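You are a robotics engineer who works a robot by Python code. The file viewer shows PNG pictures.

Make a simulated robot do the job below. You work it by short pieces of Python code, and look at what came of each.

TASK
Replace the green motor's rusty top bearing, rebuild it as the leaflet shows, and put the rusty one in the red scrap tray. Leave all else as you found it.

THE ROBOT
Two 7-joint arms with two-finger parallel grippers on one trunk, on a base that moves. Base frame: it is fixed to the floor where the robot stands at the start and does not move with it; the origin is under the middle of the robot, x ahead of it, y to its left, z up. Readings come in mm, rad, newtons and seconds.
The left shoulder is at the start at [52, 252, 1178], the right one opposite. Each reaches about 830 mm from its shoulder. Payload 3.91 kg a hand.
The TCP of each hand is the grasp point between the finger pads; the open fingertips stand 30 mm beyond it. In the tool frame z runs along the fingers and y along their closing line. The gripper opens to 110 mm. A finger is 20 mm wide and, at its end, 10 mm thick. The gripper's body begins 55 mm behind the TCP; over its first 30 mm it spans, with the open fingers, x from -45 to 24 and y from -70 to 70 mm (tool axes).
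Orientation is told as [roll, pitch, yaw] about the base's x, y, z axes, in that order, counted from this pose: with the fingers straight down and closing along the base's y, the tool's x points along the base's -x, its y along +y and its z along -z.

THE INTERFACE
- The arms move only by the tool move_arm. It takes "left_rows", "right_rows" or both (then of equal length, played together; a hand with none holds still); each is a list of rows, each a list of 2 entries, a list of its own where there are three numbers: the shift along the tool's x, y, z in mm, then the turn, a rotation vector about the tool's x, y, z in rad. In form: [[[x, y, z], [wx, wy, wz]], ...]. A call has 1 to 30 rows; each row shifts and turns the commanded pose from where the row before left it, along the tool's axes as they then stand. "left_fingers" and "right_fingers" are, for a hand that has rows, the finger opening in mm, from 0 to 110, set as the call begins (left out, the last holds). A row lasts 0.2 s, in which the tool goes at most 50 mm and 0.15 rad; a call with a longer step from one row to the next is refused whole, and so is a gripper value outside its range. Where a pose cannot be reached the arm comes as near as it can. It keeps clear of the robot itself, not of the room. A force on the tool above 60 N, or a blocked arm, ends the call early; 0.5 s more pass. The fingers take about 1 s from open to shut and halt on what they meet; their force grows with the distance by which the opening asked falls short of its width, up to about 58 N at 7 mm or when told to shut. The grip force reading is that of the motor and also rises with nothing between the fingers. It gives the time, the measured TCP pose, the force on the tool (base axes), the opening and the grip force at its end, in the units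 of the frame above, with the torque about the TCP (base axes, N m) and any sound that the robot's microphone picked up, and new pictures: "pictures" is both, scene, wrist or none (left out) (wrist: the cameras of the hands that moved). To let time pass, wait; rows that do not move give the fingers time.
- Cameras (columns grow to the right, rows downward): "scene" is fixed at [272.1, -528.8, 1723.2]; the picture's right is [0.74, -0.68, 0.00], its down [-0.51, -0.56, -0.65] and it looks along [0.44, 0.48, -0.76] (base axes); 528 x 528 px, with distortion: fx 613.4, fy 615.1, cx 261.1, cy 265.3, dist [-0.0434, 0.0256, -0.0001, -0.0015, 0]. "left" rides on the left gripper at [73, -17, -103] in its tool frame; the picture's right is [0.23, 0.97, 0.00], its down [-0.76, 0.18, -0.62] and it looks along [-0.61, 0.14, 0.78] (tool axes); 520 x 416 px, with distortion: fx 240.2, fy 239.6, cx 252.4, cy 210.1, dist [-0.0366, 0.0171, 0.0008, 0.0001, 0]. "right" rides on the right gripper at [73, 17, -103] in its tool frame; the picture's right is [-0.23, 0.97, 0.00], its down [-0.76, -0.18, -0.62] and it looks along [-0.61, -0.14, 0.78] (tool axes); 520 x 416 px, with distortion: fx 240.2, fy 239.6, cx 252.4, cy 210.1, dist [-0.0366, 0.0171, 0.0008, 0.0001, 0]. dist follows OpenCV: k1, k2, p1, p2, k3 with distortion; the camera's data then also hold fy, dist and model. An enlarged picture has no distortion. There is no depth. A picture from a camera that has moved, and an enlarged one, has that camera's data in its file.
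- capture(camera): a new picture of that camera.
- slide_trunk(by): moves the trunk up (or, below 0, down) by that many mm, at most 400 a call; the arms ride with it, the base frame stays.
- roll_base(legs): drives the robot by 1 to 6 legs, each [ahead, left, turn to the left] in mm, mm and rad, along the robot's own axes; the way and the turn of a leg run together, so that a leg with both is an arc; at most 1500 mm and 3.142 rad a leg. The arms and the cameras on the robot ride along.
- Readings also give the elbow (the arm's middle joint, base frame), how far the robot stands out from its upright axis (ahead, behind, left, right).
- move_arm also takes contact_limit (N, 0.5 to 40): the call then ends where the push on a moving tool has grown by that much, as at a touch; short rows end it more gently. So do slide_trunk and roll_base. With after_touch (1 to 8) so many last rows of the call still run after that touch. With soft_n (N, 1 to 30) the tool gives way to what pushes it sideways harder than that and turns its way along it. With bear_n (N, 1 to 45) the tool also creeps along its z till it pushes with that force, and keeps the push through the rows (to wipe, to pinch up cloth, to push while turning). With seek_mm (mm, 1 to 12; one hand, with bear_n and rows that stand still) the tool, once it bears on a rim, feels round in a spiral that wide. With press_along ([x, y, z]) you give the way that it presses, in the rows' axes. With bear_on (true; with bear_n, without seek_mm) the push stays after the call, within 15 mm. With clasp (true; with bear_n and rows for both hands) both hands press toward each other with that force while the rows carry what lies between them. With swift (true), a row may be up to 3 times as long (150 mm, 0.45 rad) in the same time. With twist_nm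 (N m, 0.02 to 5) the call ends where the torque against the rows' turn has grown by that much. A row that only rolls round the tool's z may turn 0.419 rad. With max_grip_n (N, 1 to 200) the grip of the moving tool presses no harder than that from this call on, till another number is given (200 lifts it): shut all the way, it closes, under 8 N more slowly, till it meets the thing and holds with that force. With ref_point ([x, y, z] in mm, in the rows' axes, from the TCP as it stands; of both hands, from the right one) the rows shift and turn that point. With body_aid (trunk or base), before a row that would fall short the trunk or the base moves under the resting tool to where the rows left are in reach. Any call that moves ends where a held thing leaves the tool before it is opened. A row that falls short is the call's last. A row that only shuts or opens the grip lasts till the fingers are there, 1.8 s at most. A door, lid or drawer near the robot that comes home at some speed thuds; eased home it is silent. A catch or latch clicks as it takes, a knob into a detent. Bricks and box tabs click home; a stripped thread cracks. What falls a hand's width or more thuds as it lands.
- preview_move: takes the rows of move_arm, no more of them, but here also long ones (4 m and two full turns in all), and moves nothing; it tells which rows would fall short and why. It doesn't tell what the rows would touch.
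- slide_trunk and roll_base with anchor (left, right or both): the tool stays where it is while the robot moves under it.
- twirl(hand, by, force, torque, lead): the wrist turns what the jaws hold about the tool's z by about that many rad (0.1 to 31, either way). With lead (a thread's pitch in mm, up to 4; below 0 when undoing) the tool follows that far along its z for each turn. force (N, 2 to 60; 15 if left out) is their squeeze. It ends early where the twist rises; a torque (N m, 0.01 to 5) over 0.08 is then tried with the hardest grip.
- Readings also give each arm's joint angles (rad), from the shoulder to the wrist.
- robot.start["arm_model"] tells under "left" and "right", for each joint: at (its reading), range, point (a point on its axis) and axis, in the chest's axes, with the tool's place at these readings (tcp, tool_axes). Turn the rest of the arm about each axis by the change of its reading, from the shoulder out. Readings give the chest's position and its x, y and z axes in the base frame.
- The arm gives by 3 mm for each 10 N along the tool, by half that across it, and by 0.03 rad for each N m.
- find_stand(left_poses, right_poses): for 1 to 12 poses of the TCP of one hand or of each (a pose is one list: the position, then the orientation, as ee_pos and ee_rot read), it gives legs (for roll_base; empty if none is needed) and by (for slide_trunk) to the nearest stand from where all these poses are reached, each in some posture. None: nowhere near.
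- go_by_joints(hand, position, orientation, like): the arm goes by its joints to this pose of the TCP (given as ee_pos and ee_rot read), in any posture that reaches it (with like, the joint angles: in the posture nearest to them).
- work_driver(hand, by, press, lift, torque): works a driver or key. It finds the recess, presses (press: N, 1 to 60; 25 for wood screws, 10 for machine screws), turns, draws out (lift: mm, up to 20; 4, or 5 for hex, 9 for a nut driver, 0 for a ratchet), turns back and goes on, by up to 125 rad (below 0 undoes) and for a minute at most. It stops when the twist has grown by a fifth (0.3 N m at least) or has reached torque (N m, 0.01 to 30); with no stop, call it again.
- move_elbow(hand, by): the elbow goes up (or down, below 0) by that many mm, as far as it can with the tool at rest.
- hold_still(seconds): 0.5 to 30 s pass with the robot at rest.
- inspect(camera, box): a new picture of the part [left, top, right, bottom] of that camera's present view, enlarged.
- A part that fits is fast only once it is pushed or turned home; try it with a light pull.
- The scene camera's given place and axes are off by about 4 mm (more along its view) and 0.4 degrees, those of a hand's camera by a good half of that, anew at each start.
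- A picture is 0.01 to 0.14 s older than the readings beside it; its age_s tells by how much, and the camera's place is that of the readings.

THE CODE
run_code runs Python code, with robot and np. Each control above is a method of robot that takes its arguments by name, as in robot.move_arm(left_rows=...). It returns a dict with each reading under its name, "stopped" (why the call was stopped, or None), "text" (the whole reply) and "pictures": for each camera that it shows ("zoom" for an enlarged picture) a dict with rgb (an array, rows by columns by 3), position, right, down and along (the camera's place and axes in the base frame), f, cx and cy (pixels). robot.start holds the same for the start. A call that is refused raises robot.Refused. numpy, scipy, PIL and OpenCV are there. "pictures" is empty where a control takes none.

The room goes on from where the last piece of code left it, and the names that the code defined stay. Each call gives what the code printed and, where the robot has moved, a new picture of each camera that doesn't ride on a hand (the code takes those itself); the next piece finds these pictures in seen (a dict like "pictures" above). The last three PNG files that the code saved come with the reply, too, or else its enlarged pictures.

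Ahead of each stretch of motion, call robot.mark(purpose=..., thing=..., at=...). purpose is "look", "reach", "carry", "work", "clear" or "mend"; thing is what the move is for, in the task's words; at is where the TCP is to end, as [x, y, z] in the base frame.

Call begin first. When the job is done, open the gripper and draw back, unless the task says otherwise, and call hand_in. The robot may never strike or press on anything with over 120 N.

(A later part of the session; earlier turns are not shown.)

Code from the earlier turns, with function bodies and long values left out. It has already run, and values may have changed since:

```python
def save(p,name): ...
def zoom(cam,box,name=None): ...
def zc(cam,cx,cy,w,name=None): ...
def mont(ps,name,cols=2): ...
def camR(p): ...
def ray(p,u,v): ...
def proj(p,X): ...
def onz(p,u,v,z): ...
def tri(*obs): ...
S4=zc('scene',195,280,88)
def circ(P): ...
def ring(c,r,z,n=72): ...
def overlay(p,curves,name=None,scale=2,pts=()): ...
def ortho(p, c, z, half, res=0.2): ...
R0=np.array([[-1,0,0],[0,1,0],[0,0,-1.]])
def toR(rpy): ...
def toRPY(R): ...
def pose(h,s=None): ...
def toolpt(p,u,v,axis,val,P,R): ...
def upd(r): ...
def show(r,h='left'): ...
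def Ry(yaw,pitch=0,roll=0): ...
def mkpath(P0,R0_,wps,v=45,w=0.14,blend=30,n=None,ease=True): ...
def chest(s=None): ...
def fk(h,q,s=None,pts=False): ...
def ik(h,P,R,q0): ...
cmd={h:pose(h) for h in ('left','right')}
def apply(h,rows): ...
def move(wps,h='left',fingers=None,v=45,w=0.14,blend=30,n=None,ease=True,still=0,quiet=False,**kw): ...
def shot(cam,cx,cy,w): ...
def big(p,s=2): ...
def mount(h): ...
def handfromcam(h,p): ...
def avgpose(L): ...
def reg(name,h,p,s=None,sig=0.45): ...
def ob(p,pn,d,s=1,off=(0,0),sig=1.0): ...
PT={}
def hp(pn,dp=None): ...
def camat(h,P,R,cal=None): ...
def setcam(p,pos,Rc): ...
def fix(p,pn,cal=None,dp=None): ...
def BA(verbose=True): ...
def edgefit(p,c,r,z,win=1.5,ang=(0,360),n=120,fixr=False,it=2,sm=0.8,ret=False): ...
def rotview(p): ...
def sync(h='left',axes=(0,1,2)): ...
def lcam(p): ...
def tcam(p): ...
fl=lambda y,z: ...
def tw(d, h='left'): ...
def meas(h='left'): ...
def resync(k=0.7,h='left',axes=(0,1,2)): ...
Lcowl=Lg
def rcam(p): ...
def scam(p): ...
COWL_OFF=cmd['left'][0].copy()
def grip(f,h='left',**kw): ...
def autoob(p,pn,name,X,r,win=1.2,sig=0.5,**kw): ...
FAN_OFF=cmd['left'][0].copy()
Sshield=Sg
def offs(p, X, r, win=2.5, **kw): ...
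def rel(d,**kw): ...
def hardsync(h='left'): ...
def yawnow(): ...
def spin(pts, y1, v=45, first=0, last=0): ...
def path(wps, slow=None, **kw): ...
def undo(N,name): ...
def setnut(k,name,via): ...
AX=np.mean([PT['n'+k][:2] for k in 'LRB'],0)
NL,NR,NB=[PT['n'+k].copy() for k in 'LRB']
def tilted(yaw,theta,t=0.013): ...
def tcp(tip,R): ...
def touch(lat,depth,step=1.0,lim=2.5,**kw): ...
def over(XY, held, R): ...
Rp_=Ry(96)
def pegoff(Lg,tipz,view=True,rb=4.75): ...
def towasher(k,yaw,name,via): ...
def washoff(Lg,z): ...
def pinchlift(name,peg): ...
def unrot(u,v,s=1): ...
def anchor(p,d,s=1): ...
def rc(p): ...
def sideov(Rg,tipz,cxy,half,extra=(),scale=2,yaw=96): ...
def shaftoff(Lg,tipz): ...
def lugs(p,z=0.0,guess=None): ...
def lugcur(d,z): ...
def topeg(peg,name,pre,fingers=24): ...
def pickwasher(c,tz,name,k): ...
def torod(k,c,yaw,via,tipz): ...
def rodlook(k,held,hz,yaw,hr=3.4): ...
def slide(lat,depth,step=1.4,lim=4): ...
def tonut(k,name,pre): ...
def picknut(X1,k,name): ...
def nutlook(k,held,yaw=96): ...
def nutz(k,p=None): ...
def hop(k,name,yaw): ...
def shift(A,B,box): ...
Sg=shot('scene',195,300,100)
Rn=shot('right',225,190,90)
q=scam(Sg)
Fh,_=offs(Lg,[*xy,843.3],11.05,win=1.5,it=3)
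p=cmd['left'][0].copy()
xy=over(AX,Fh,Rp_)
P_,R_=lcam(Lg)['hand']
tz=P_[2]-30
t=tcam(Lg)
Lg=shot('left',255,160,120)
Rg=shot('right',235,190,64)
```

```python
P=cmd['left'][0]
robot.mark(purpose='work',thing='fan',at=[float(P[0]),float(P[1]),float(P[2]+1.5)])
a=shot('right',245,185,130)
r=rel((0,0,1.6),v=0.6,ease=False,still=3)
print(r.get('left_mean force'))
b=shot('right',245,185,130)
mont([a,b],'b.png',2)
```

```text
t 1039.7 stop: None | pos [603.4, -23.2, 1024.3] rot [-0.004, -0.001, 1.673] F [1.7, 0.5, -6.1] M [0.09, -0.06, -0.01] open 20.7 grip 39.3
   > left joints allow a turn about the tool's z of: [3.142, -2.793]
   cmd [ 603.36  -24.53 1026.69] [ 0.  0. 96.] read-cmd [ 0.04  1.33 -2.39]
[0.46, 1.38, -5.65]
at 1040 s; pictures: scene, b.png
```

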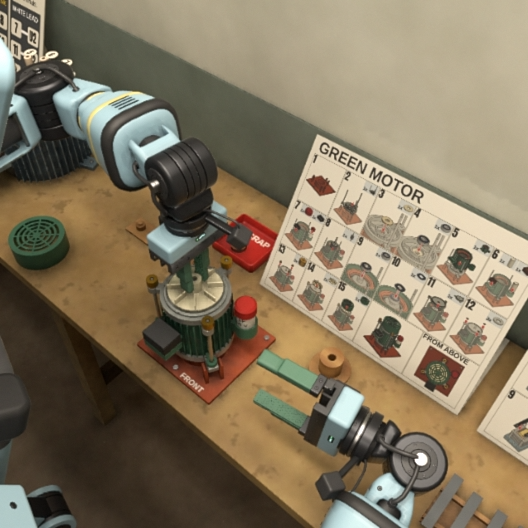

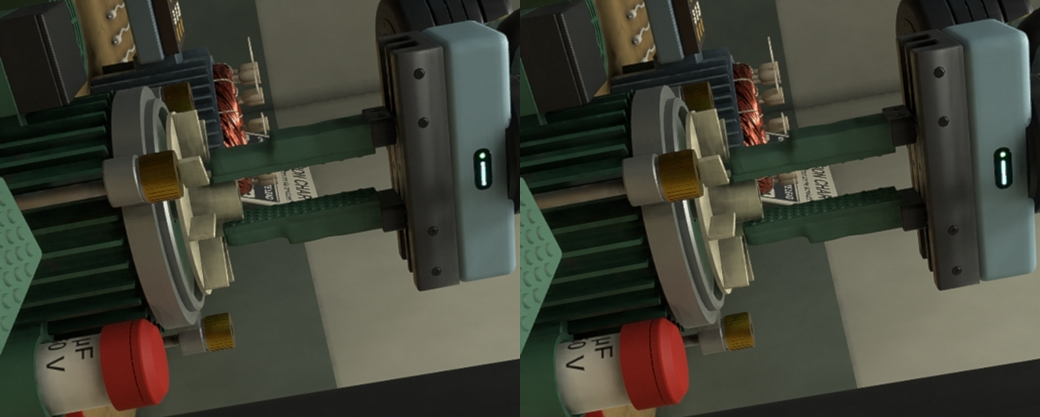

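```python
P=cmd['left'][0].copy()
robot.mark(purpose='clear',thing='fan',at=[float(P[0]),float(P[1]),1060.])
grip(34)
hov=np.array([COWL_OFF[0],COWL_OFF[1],896.])
robot.mark(purpose='reach',thing='cowl',at=hov.tolist())
r=path([(P+[0,0,40],None),(np.array([560.,150.,1062.]),Ry(55)),(np.array([hov[0],hov[1]-20,985.]),Ry(10)),(hov+[0,0,40],Ry(6)),(hov+[0,0,6],Ry(6))],slow=hov,v=45,blend=25,fingers=110)
Lg=shot('left',255,190,300)
sc=shot('scene',195,285,100)
mont([Lg,sc],'b.png',2)
```

```text
t 1040.7 stop: None | pos [602.6, -24.6, 1025.9] rot [-0.002, 0.001, 1.673] F [0.9, -0.8, 0.1] M [0.04, 0.01, -0.03] open 33.8 grip 0.1
   > left joints allow a turn about the tool's z of: [3.142, -2.793]
t 1044.8 stop: None | pos [511.2, 373.1, 897.4] rot [0.001, 0.0, 0.107] F [-0.9, 0.4, 0.6] M [-0.01, 0.02, -0.01] open 109.7 grip 0.1
   > left joints allow a turn about the tool's z of: [0.698, -5.236]
   cmd [511.61 372.71 896.  ] [0. 0. 6.] read-cmd [-0.41  0.39  1.4 ] elbow [280.5, 553.5, 1182.9] rows 19
at 1045 s; pictures: scene, b.png
```

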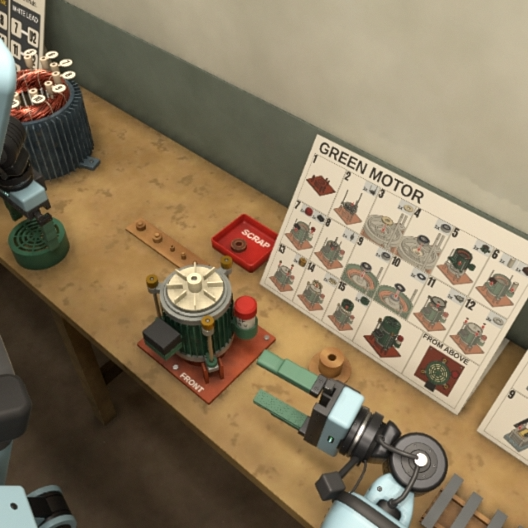

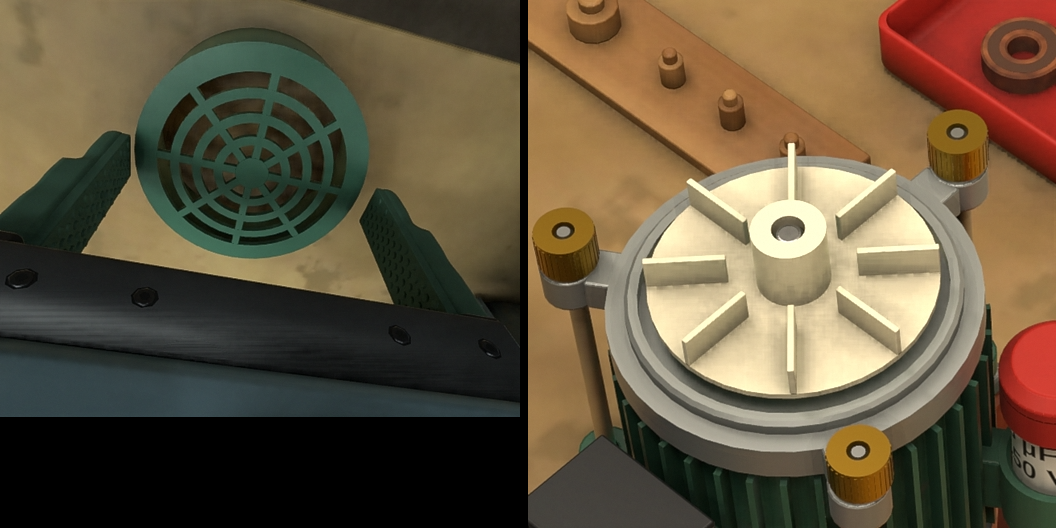

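```python
t=tcam(Lg); hp=lcam(Lg)['hand']; print(hp[0],np.degrees(toRPY(hp[1])))
for z in (-4,-6,-8):
    print(z,edgefit(t,(0,0),53.7,z,3,ang=(-115,115)))
offs(Lg,[COWL_OFF[0],COWL_OFF[1],860.5],53.7,win=3,ang=(-115,115))
tl=tcam(Lcowl); print('gripped on seat',[(z,edgefit(tl,(0,0),53.7,z,3,ang=(-60,60))) for z in (25,26,27)])
a=overlay(t,[ring((0,0),53.7,-6.5)],None,2); b=overlay(tl,[ring((0,0),53.7,26)],None,2)
mont([a,b],'b.png',1)
```

```text
[511.28 372.72 896.85] [0.12 0.02 6.14]
-4 (array([-2.01, -2.11]), 53.09, 0.049, 119)
-6 (array([-0.99, -1.91]), 53.88, 0.013, 119)
-8 (array([ 0.05, -1.71]), 54.64, 0.02, 119)
   expect [ 0.34 -0.12 -6.35] seen [-0.81 -1.87 -6.35] r 54.01 by size [-1.22 -1.95 -5.55] 0.016 119 hand [511.28 372.72 896.85] [0.12 0.02 6.14]
gripped on seat [(25, (array([ 3.27, -0.14]), 52.41, 0.79, 97)), (26, (array([ 2.04, -0.26]), 52.19, 0.967, 99)), (27, (array([ 3.69, -0.38]), 50.38, 0.866, 100))]
at 1045 s; pictures: b.png
```

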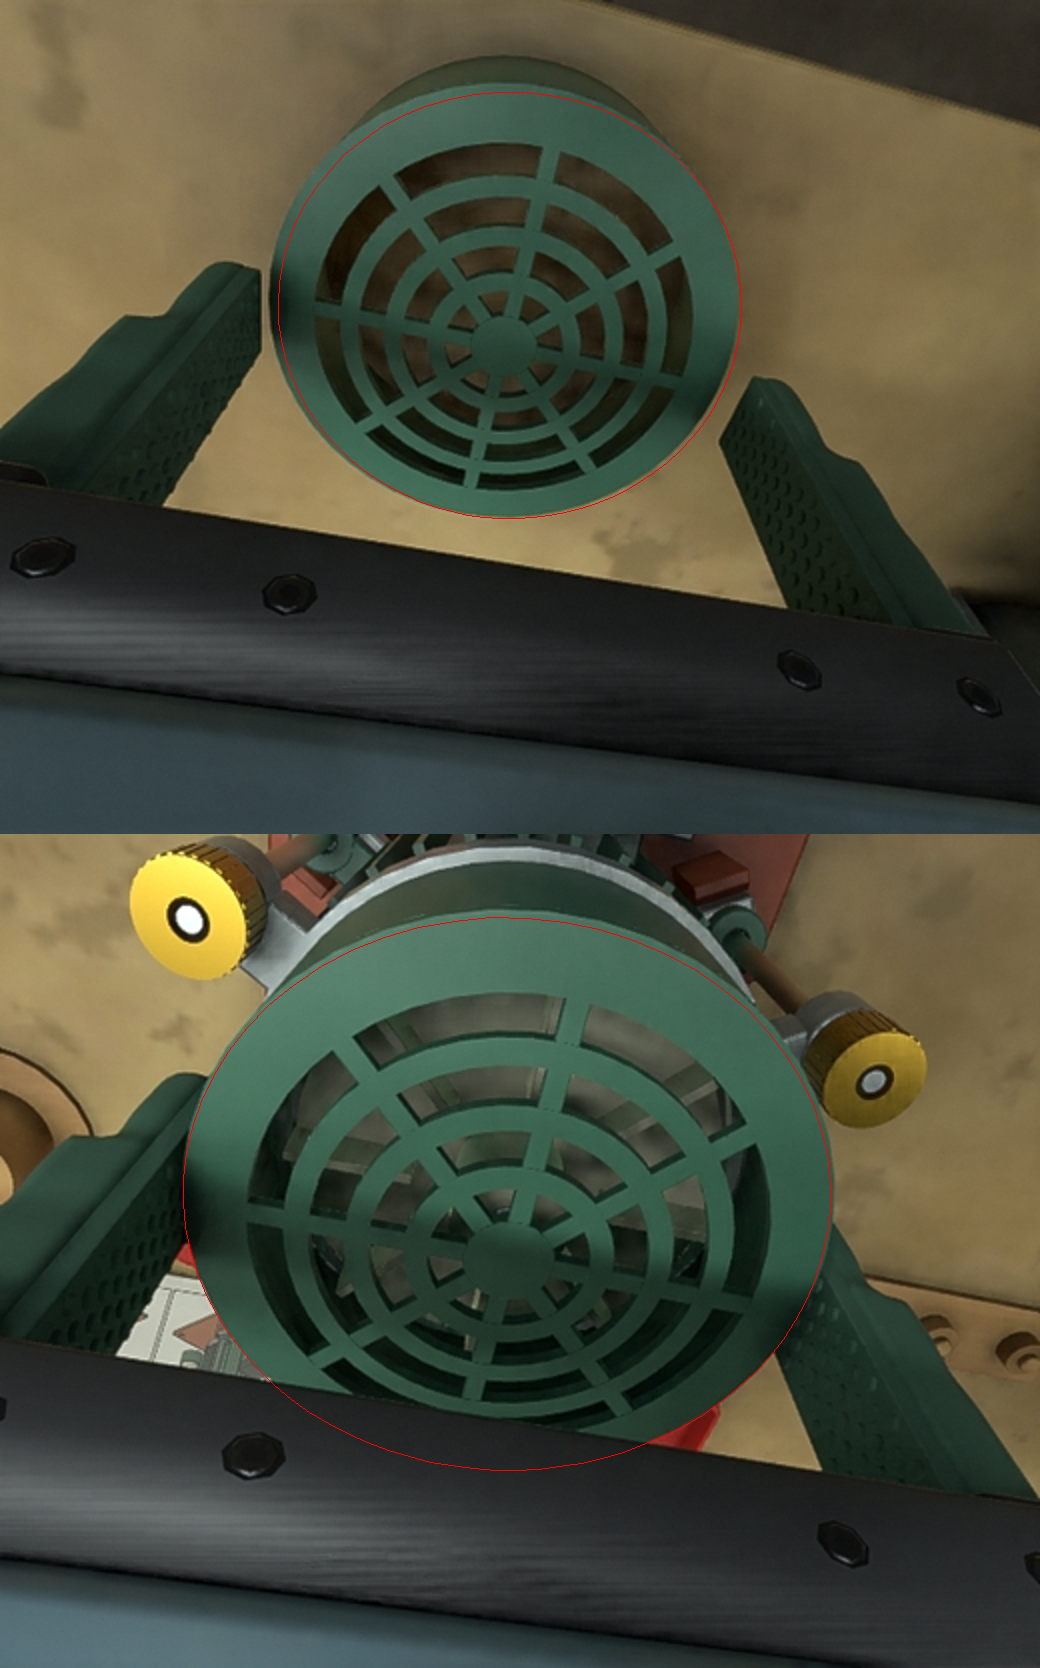

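```python
rel((-0.9,-1.6,-3.5),v=2,ease=False,still=1)
Lg=shot('left',255,190,300)
X1,X2=offs(Lg,[510.3,370.8,860.8],53.75,win=3,ang=(-115,115))
```

```text
t 1045.6 stop: None | pos [510.2, 371.0, 893.1] rot [-0.001, 0.0, 0.109] F [1.1, -0.4, 0.3] M [0.0, -0.02, -0.01] open 109.7 grip 0.1
   > left joints allow a turn about the tool's z of: [0.698, -5.236]
   cmd [510.88 371.02 892.5 ] [0. 0. 6.] read-cmd [-0.68 -0.02  0.6 ]
   expect [ 0.13  0.19 -2.51] seen [ 0.4   0.61 -2.51] r 53.86 by size [ 0.26  0.57 -2.23] 0.008 115 hand [510.18 370.57 893.31] [ 0.06 -0.03  6.27]
at 1046 s; pictures: scene, 763_zoom.png
```

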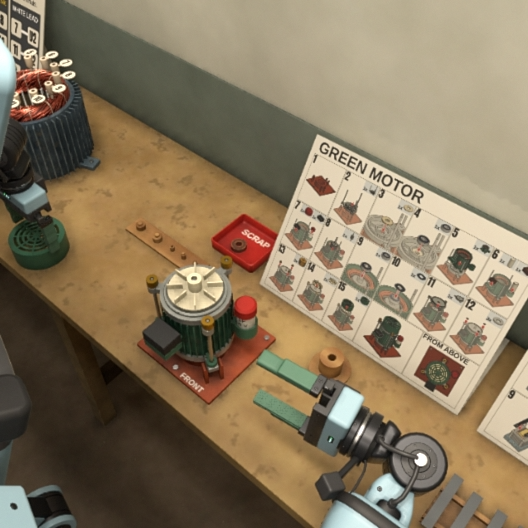

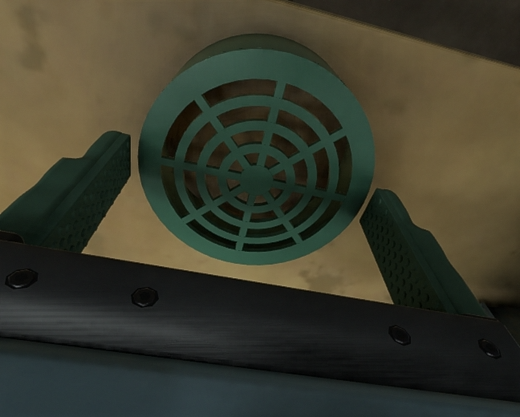

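```python
p=cmd['left'][0]+tw((0.2,0.4,0))
robot.mark(purpose='reach',thing='cowl',at=[float(p[0]),float(p[1]),865.4])
r=move([(p-[0,0,1.0],None),(np.array([p[0],p[1],865.2]),None)],v=3.5,blend=0.1,ease=False,contact_limit=8)
if not r['stopped']:
    grip(0,max_grip_n=40)
Lg2=shot('left',255,190,260)
mont([Lg2,Lcowl],'b.png',2)
```

```text
t 1047.6 stop: None | pos [509.3, 372.7, 866.5] rot [0.001, 0.0, 0.107] F [-0.6, 0.2, 0.2] M [0.01, 0.01, 0.01] open 109.7 grip 0.0
   > left joints allow a turn about the tool's z of: [0.698, -5.236]
   cmd [511.04 371.44 865.2 ] [0. 0. 6.] read-cmd [-1.74  1.26  1.3 ]
t 1048.6 stop: None | pos [509.2, 372.7, 866.6] rot [0.001, 0.0, 0.109] F [-0.5, 0.6, -0.3] M [0.04, -0.05, 0.02] open 107.4 grip 33.9
   > left joints allow a turn about the tool's z of: [0.698, -5.236]
at 1049 s; pictures: scene, b.png
```

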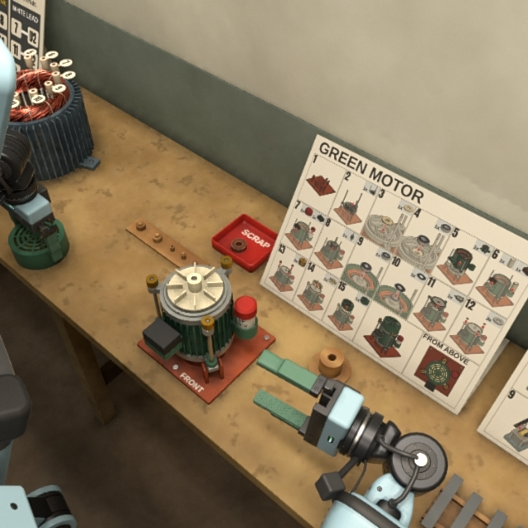

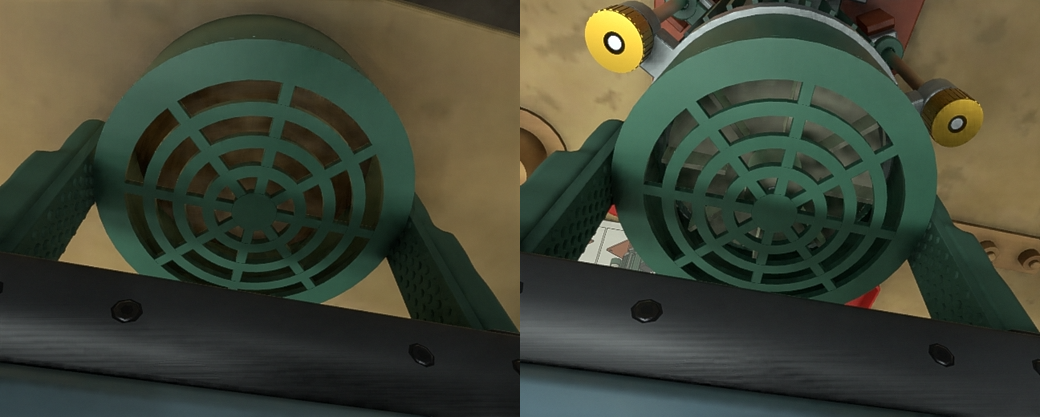

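```python
def cowlfit(p,z0,c0=(0,0)):
    t=tcam(p); o=t['position']
    c,r,e,n=edgefit(t,c0,53.7,z0,1.6,ang=(60,300),it=3,n=200)
    X1=np.array([*c,z0]); X2=o+(X1-o)*53.75/r
    return X2,r,e,n
for z0 in (24,25): print('now',cowlfit(Lg2,z0,(0.5,0)))
for z0 in (25.5,26.5): print('orig',cowlfit(Lcowl,z0,(-0.5,0)))
print('orig hand',lcam(Lcowl)['hand'][0] if 'read' in Lcowl else Lcowl.keys())
print('now hand',lcam(Lg2)['hand'][0],np.degrees(toRPY(lcam(Lg2)['hand'][1])))
print(AX,NL,NR,NB,(np.array(NL)+NR+NB)/3)
S=scam(shot('scene',195,285,100))
for r,z in((50,978.5),(55.5,974.4),(43,985)):
    print(r,z,edgefit(S,AX,r,z,1.5))
overlay(S,[ring(AX,50,978.5),ring(AX,55.5,974.4)],'b.png',2);
```

```text
now (array([-0.41, -0.02, 24.7 ]), 54.1, 0.051, 184)
now (array([-0.42, -0.03, 24.72]), 53.61, 0.053, 182)
orig (array([-0.95, -0.07, 26.16]), 54.08, 0.053, 177)
orig (array([-0.95, -0.07, 26.16]), 53.58, 0.053, 178)
orig hand [ 604.24  -24.09 1019.21]
now hand [510.01 371.79 866.77] [0.11 0.04 6.27]
[603.21 -23.41] [561.68  32.7  988.38] [575.33 -87.33 988.05] [672.61 -15.58 987.94] [603.21 -23.41 988.12]
50 978.5 (array([601.74, -24.66]), 48.94, 0.17, 100)
55.5 974.4 (array([602.09, -23.53]), 55.73, 0.053, 104)
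43 985 (array([602.01, -24.29]), 42.77, 0.061, 107)
at 1049 s; pictures: b.png
```

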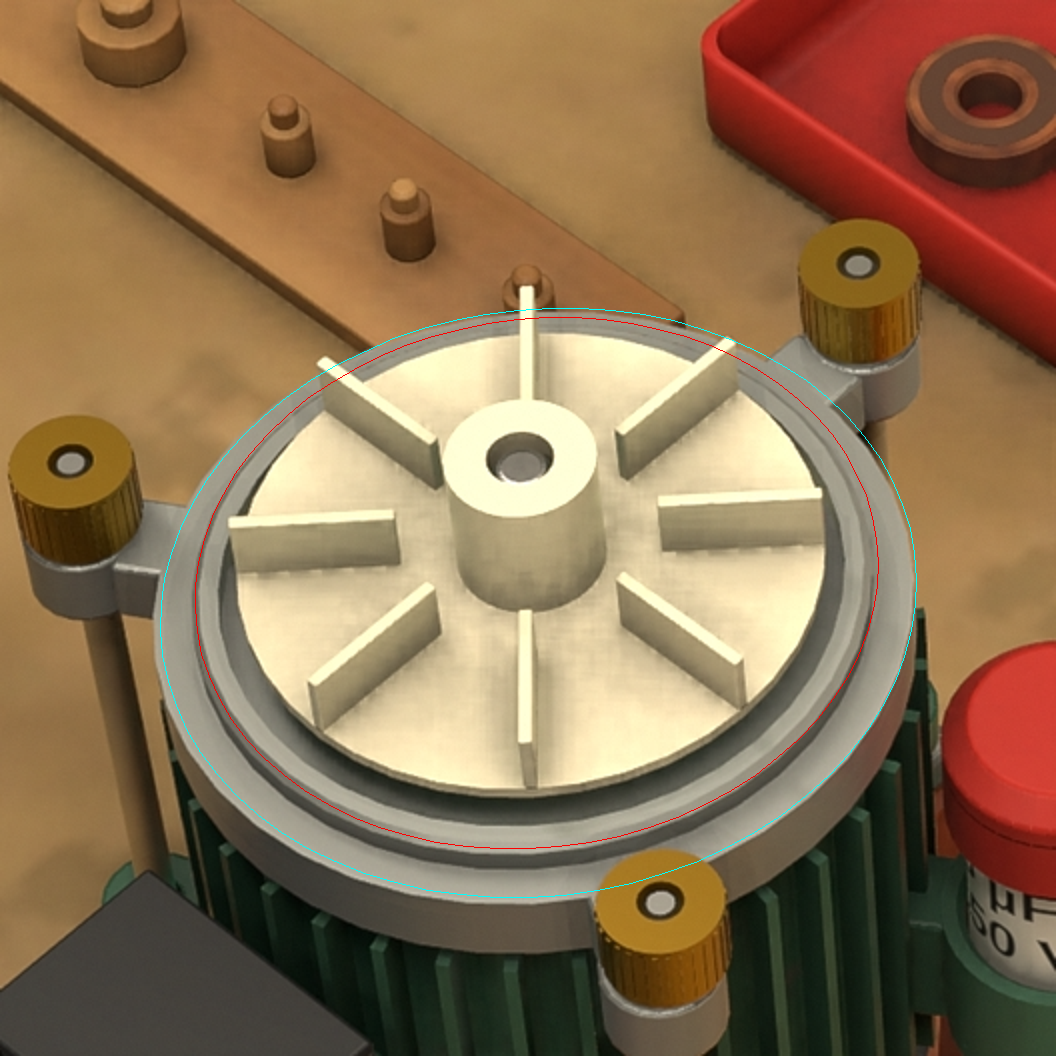

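```python
HC=np.array([-0.41,-0.02]); XY=over((602.6,-24.0),HC,Ry(6)); tgt=np.array([*XY,1028.])
robot.mark(purpose='carry',thing='cowl',at=[float(XY[0]),float(XY[1]),1020.7])
P=cmd['left'][0].copy()
r=path([(P+[0,0,60],None),(np.array([535.,270.,1040.]),None),(np.array([580.,80.,1082.]),None),(np.array([*XY,1082.]),None),(np.array([*XY,1046.]),None)],slow=tgt,v=42,blend=18)
Lc=shot('left',255,190,260); Rc=shot('right',245,185,130); Sc=shot('scene',195,280,100)
mont([Lc,Lcowl,Rc,Sc],'b.png',2)
print(cowlfit(Lc,24.7,(-0.4,0)), lcam(Lc)['hand'][0],np.degrees(toRPY(lcam(Lc)['hand'][1])))
```

```text
t 1053.0 stop: None | pos [602.4, -22.4, 1028.3] rot [0.001, 0.0, 0.107] F [0.1, -0.4, -1.1] M [-0.02, -0.03, 0.0] open 107.4 grip 33.5
   > left joints allow a turn about the tool's z of: [1.396, -4.363]
   cmd [ 603.01  -23.94 1028.  ] [0. 0. 6.] read-cmd [-0.61  1.54  0.3 ] elbow [578.1, 281.6, 1191.7] rows 21
(array([-0.41, -0.03, 24.7 ]), 53.75, 0.054, 178) [ 602.77  -22.87 1028.34] [ 0.06 -0.03  6.14]
at 1053 s; pictures: scene, b.png
```

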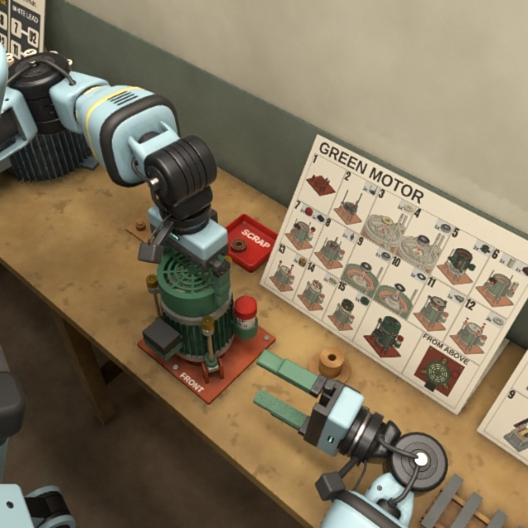

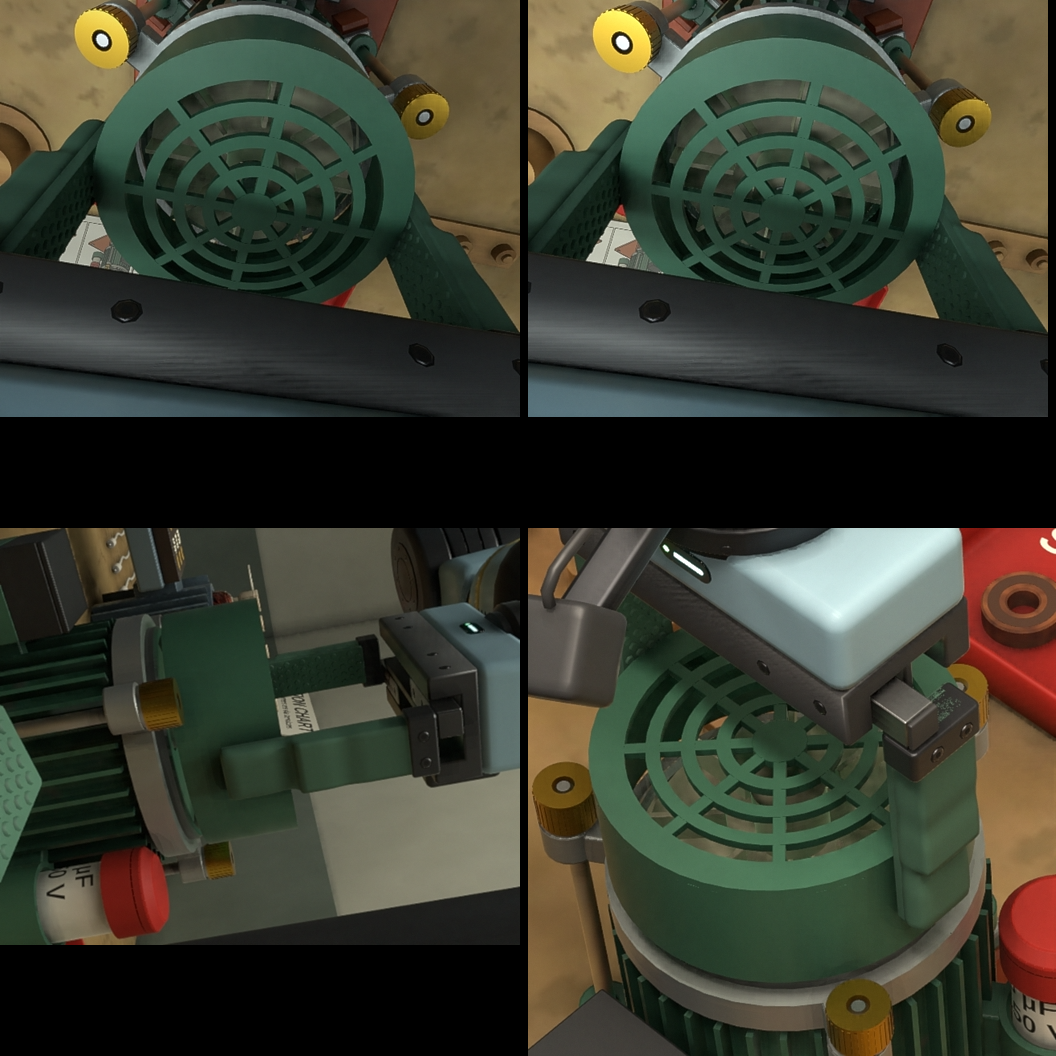

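```python
for nm,p in (('now',Lc),('orig',Lcowl)):
    print(nm)
    for N in (NL,NR):
        offs(p,N,9.0,win=1.8,it=3)
    t=tcam(p); hz=lcam(p)['hand'][0][2]
    z=974.4-(hz-30)
    print('  flange',edgefit(t,(-1,0),55.6,z,1.0,ang=(150,215),fixr=True,it=3))
S=scam(Sc); print('scene cowl top',edgefit(S,(602.4,-23),53.75,1023,1.5,ang=(130,280),fixr=True,it=3))
print('scene orig top',edgefit(scam(S4),(603,-23.5),53.75,1015.4,1.5,ang=(130,280),fixr=True,it=3))
print('scene flange',edgefit(S,(602.1,-23.5),55.6,974.4,1.0,ang=(170,300),fixr=True,it=3),edgefit(scam(S4),(602.6,-23.5),55.6,974.4,1.0,ang=(170,300),fixr=True,it=3))
```

```text
now
   expect [-34.93  59.6  -10.01] seen [-35.06  58.89 -10.01] r 8.88 by size [-34.56  59.9  -11.95] 0.057 120 hand [ 602.77  -22.87 1028.34] [ 0.06 -0.03  6.14]
   expect [-34.2  -61.19 -10.21] seen [-34.37 -61.05 -10.21] r 8.95 by size [-34.16 -61.31 -11.01] 0.051 120 hand [ 602.77  -22.87 1028.34] [ 0.06 -0.03  6.14]
  flange (array([-0.33, -0.63]), 55.6, 0.036, 116)
orig
   expect [-36.26  60.9   -1.02] seen [-36.21  59.85  -1.02] r 8.95 by size [-36.    60.27  -1.77] 0.005 119 hand [ 604.24  -24.09 1019.21] [0.14 0.07 6.09]
   expect [-35.41 -59.9   -1.05] seen [-35.49 -60.57  -1.05] r 8.98 by size [-35.41 -60.67  -1.35] 0.002 120 hand [ 604.24  -24.09 1019.21] [0.14 0.07 6.09]
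  flange (array([-1.01, -0.1 ]), 55.6, 0.05, 120)
scene cowl top (array([602.65, -21.9 ]), 53.75, 0.051, 110)
scene orig top (array([603.36, -23.18]), 53.75, 0.052, 120)
scene flange (array([602.06, -23.71]), 55.6, 0.065, 108) (array([602.8 , -23.92]), 55.6, 0.063, 109)
at 1053 s; pictures: none, as the robot has not moved
```

```python
robot.mark(purpose='work',thing='cowl',at=[603.1,-24.2,1020.7])
r=touch((0.05,-0.6),11,step=1.0,lim=6)
Lc2=shot('left',255,190,260); Rc2=shot('right',245,185,130); Sc2=shot('scene',195,280,88)
mont([Lc2,Rc2,Sc2,S4],'b.png',2)
print(cowlfit(Lc2,24.7,(-0.4,0)), lcam(Lc2)['hand'][0],np.degrees(toRPY(lcam(Lc2)['hand'][1])))
```

```text
t 1055.6 stop: stopped in row 10 (left hand): the force on the tool changed by as much as was asked; the commanded pose now lies on the row's line, as far along as the tool got | pos [604.2, -24.3, 1023.2] rot [0.013, -0.002, 0.111] F [0.1, 4.0, 1.2] M [0.22, -0.08, 0.0] open 107.4 grip 33.7
   > left joints allow a turn about the tool's z of: [1.396, -4.363]
   > stopped in row 10 (left hand): the force on the tool changed by as much as was asked; the commanded pose now lies on the row's line, as far along as the tool got
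   cmd [ 603.12  -24.53 1017.  ] [0. 0. 6.] read-cmd [1.08 0.23 6.2 ]
   resync [ 603.5   -24.85 1022.94] -> [ 603.12  -24.53 1022.94]
(array([-0.41, -0.02, 24.66]), 53.73, 0.055, 178) [ 603.5   -24.85 1022.94] [ 0.77 -0.11  6.35]
at 1056 s; pictures: scene, b.png
```

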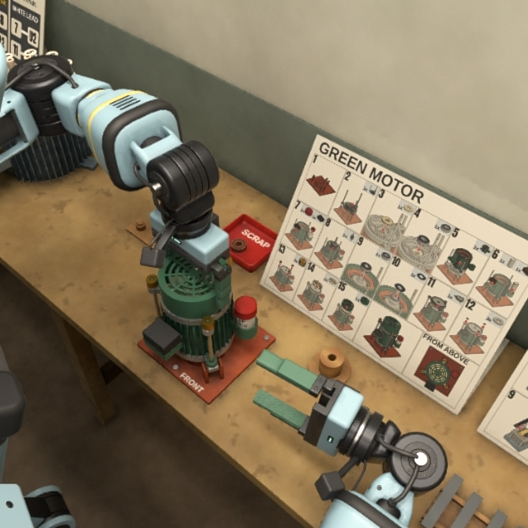

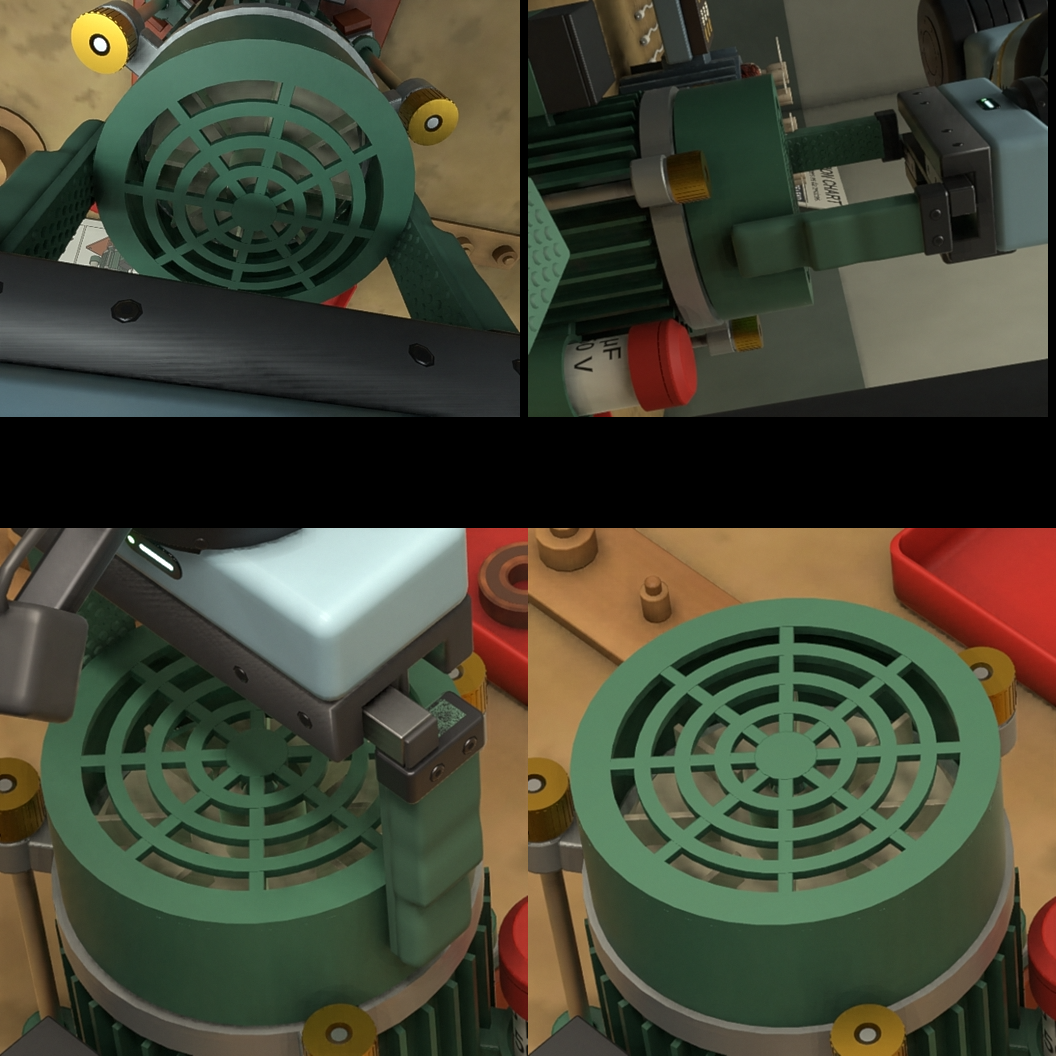

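```python
p=Lc2
for N in (NL,NR): offs(p,N,8.95,win=1.8,it=3)
t=tcam(p); hz=lcam(p)['hand'][0][2]; z=974.4-(hz-30)
print('  flange',edgefit(t,(-1,0),55.6,z,1.0,ang=(150,215),fixr=True,it=3))
S=scam(Sc2); print('scene cowl top',edgefit(S,(602.4,-23),53.75,1017.6,1.5,ang=(130,280),fixr=True,it=3))
a=shot('right',225,185,90)
try: print(r.get('heard'))
except: pass
mont([a,Sc2],'b.png',2)
```

```text
expect [-35.26  61.36  -5.32] seen [-35.    60.66  -5.32] r 8.93 by size [-34.92  60.83  -5.63] 0.055 119 hand [ 603.5   -24.85 1022.94] [ 0.77 -0.11  6.35]
   expect [-34.98 -59.43  -4.03] seen [-34.55 -59.84  -4.03] r 8.99 by size [-34.72 -59.64  -3.42] 0.054 120 hand [ 603.5   -24.85 1022.94] [ 0.77 -0.11  6.35]
  flange (array([-0.53,  0.64]), 55.6, 0.036, 120)
scene cowl top (array([602.66, -24.3 ]), 53.75, 0.052, 110)
None
at 1056 s; pictures: b.png
```

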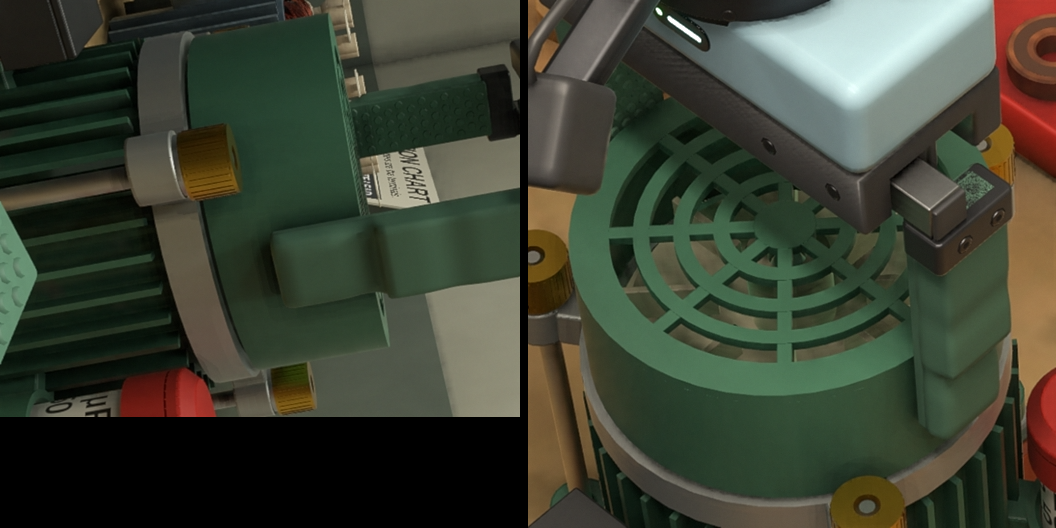

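```python
r=slide((0,0.7),8,step=0.8,lim=15)
Lc3=shot('left',255,190,260); Rc3=shot('right',225,185,90)
mont([Lc3,Rc3],'b.png',2)
print(r.get('heard'),cowlfit(Lc3,24.7,(-0.4,0)), lcam(Lc3)['hand'][0],np.degrees(toRPY(lcam(Lc3)['hand'][1])))
```

```text
t 1058.0 stop: None | pos [602.4, -22.4, 1021.4] rot [0.004, -0.001, 0.109] F [0.9, 5.6, 10.6] M [0.11, 0.12, -0.03] open 107.4 grip 34.2
   > left joints allow a turn about the tool's z of: [1.396, -4.363]
   > heard: snap
   cmd [ 603.04  -23.83 1014.94] [0. 0. 6.] read-cmd [-0.64  1.43  6.46]
snap (array([-0.4 , -0.02, 24.66]), 53.73, 0.055, 179) [ 603.46  -23.48 1020.7 ] [ 0.21 -0.05  6.27]
at 1058 s; pictures: scene, b.png
```

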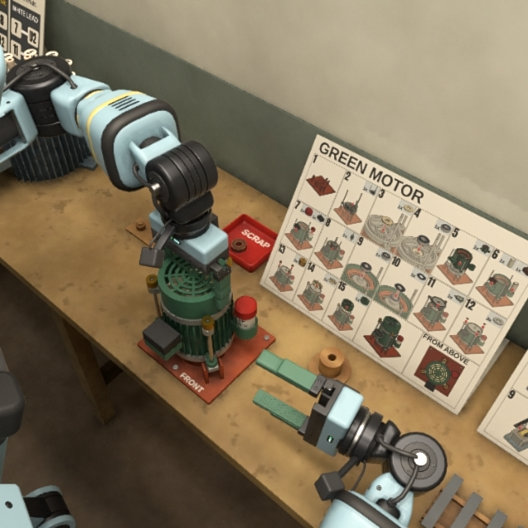

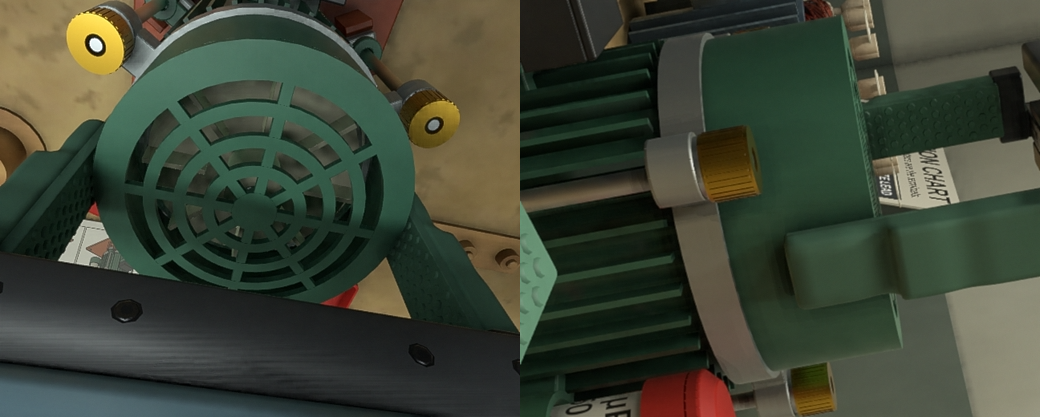

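```python
p=cmd['left'][0]+tw((0,0.6,0)); p[2]=1022.2
robot.mark(purpose='work',thing='cowl',at=p.tolist())
r=move([(p,None)],v=1.8,ease=False,still=3)
print(r.get('left_mean force'), meas()[0])
Rc4=shot('right',225,185,90); mont([Rc3,Rc4],'b.png',2)
```

```text
t 1059.6 stop: None | pos [602.4, -22.4, 1021.4] rot [0.004, 0.001, 0.109] F [-0.1, -1.2, -7.0] M [0.09, 0.07, -0.02] open 107.4 grip 33.7
   > left joints allow a turn about the tool's z of: [1.396, -4.363]
   cmd [ 602.98  -23.24 1022.2 ] [0. 0. 6.] read-cmd [-0.58  0.84 -0.8 ]
[-0.06, -0.65, -5.97] [ 603.46  -23.45 1020.7 ]
at 1060 s; pictures: scene, b.png
```

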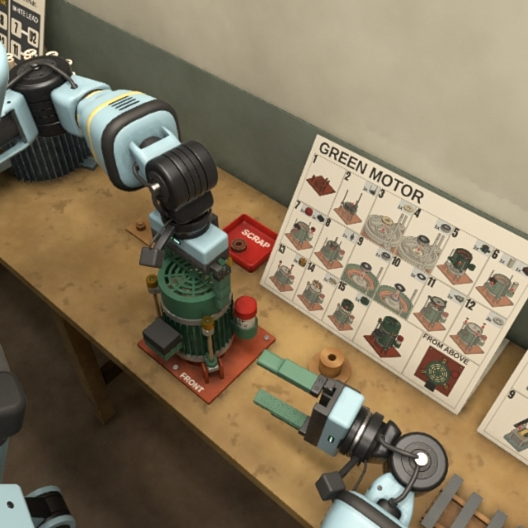

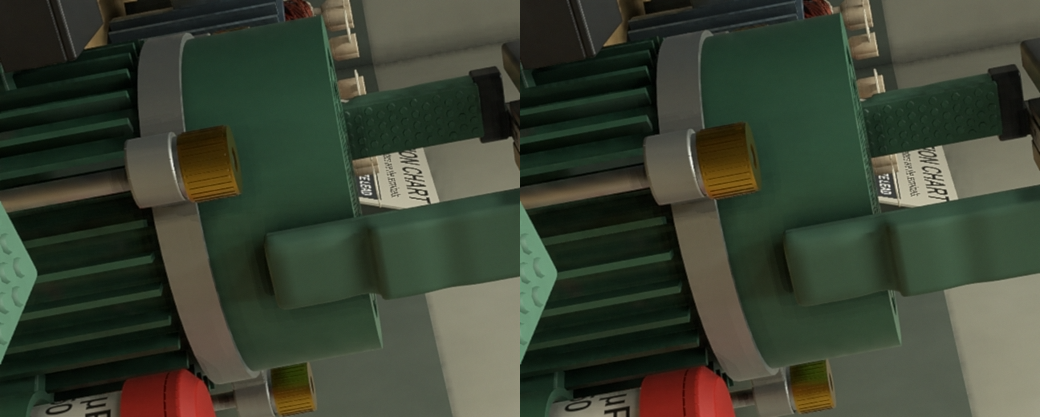

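```python
P=cmd['left'][0].copy(); endL=np.array([500.,170.,1130.])
robot.mark(purpose='clear',thing='cowl',at=endL.tolist())
rowsA=mkpath(*cmd['left'],[(P+[0,0,30],None)],v=6,ease=False)
keep=cmd['left']; apply('left',rowsA)
rowsB=mkpath(*cmd['left'],[(P+[0,0,75],None),(endL,None)],v=40,blend=30); cmd['left']=keep
PR,RR=pose('right'); endR=PR+np.array([-50,-80,35])
rowsR=mkpath(PR,RR,[(endR,None)],n=len(rowsB))
L=rowsA+rowsB; Rr=[[[0,0,0],[0,0,0]]]*len(rowsA)+rowsR
print(len(L),len(Rr))
pv=robot.preview_move(left_rows=L,right_rows=Rr)['text']; print(pv)
if 'short' not in pv and len(L)==len(Rr):
    grip(110)
    r=upd(robot.move_arm(left_rows=L,right_rows=Rr)); apply('left',L); show(r); show(r,'right')
    Sf=shot('scene',195,280,88); Sw=shot('scene',205,300,200)
    mont([Sf,S4,Sw,robot.capture(camera='right')['pictures']['right']],'b.png',2)
```

```text
14 14
every row is in reach
t 1060.6 stop: None | pos [602.5, -22.5, 1021.7] rot [0.004, -0.001, 0.109] F [0.2, -0.4, -1.2] M [-0.02, -0.03, -0.01] open 109.8 grip 0.1
   > left joints allow a turn about the tool's z of: [1.396, -4.363]
t 1063.8 stop: None | pos [498.7, 168.9, 1130.1] rot [0.002, -0.001, 0.109] F [-0.5, 0.2, -0.6] M [-0.01, -0.01, 0.0] open 109.8 grip 0.0
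   > left joints allow a turn about the tool's z of: [1.571, -4.538]
   > right joints allow a turn about the tool's z of: [6.283, -0.349]
t 1063.8 stop: None | pos [509.4, -332.1, 1058.6] rot [1.663, -0.077, 0.292] F [0.2, -0.5, -0.5] M [-0.05, 0.01, 0.04] open 110.1 grip 0.0
   > left joints allow a turn about the tool's z of: [1.571, -4.538]
   > right joints allow a turn about the tool's z of: [6.283, -0.349]
at 1064 s; pictures: scene, b.png
```

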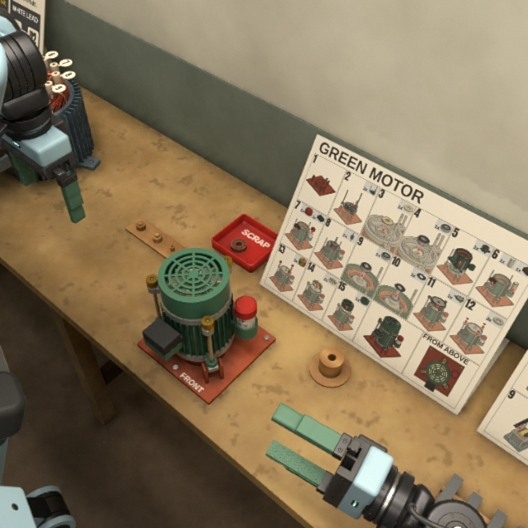

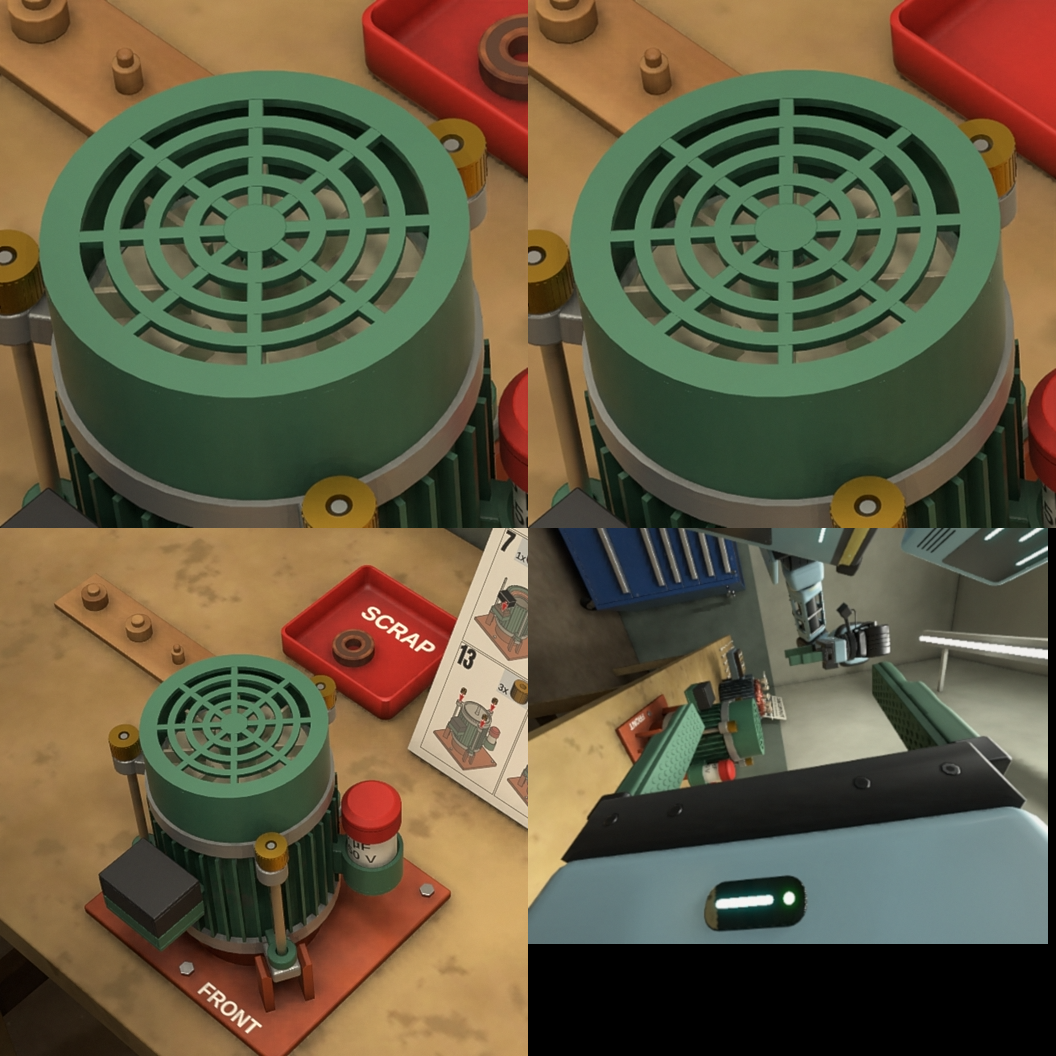

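```python
s0=robot.start['pictures']['scene']; s1=robot.capture(camera='scene')['pictures']['scene']
print('cowl top now',edgefit(scam(Sf),(602.7,-23.3),53.75,1015.4,1.5,it=3),'orig',edgefit(scam(S4),(603,-23.3),53.75,1015.4,1.5,it=3))
lf=shot('scene',390,280,270)
mont([s0,s1,lf,robot.capture(camera='left')['pictures']['left']],'b.png',2)
```

```text
cowl top now (array([602.66, -22.88]), 53.78, 0.059, 120) orig (array([603.36, -23.17]), 53.79, 0.05, 117)
at 1064 s; pictures: b.png
```

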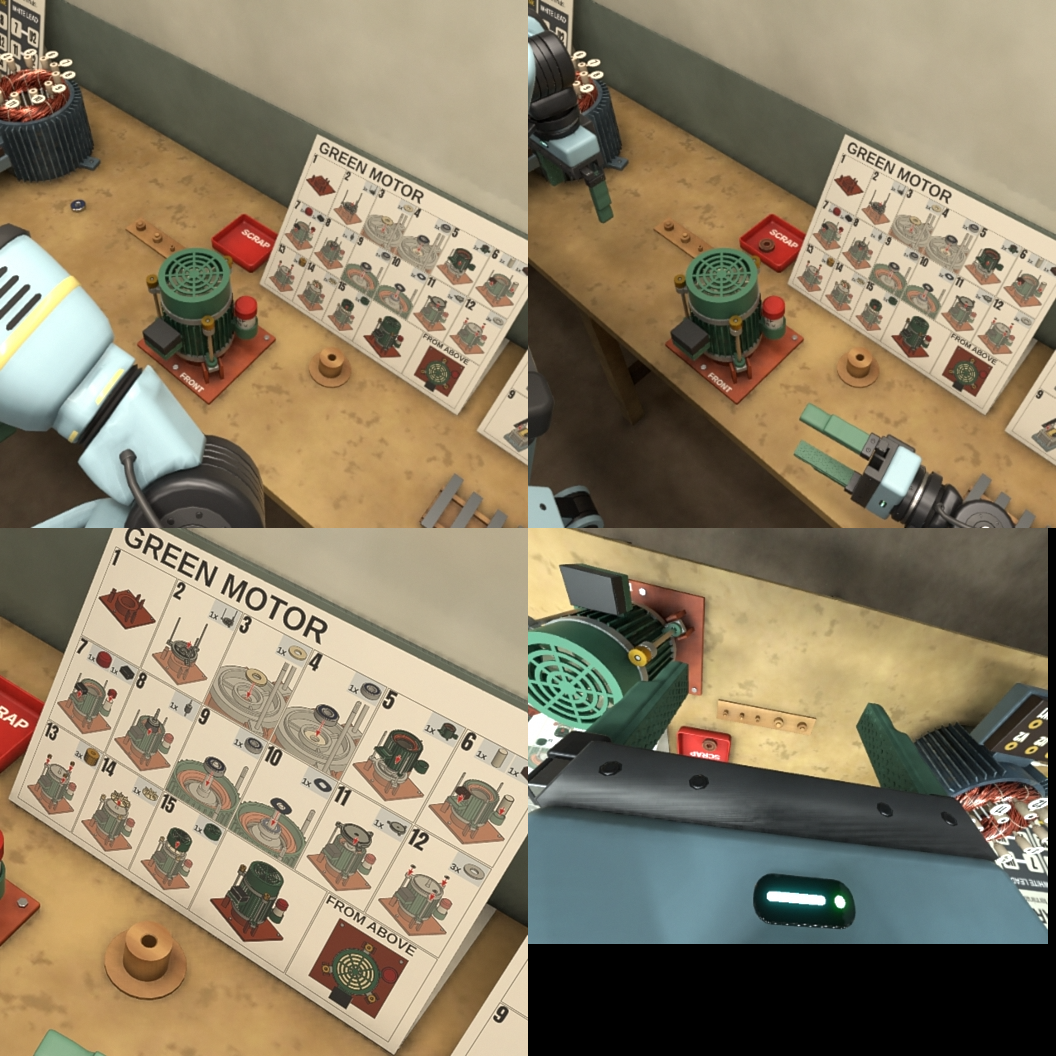

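Request:
hand_in()

```text
Handed in.
```

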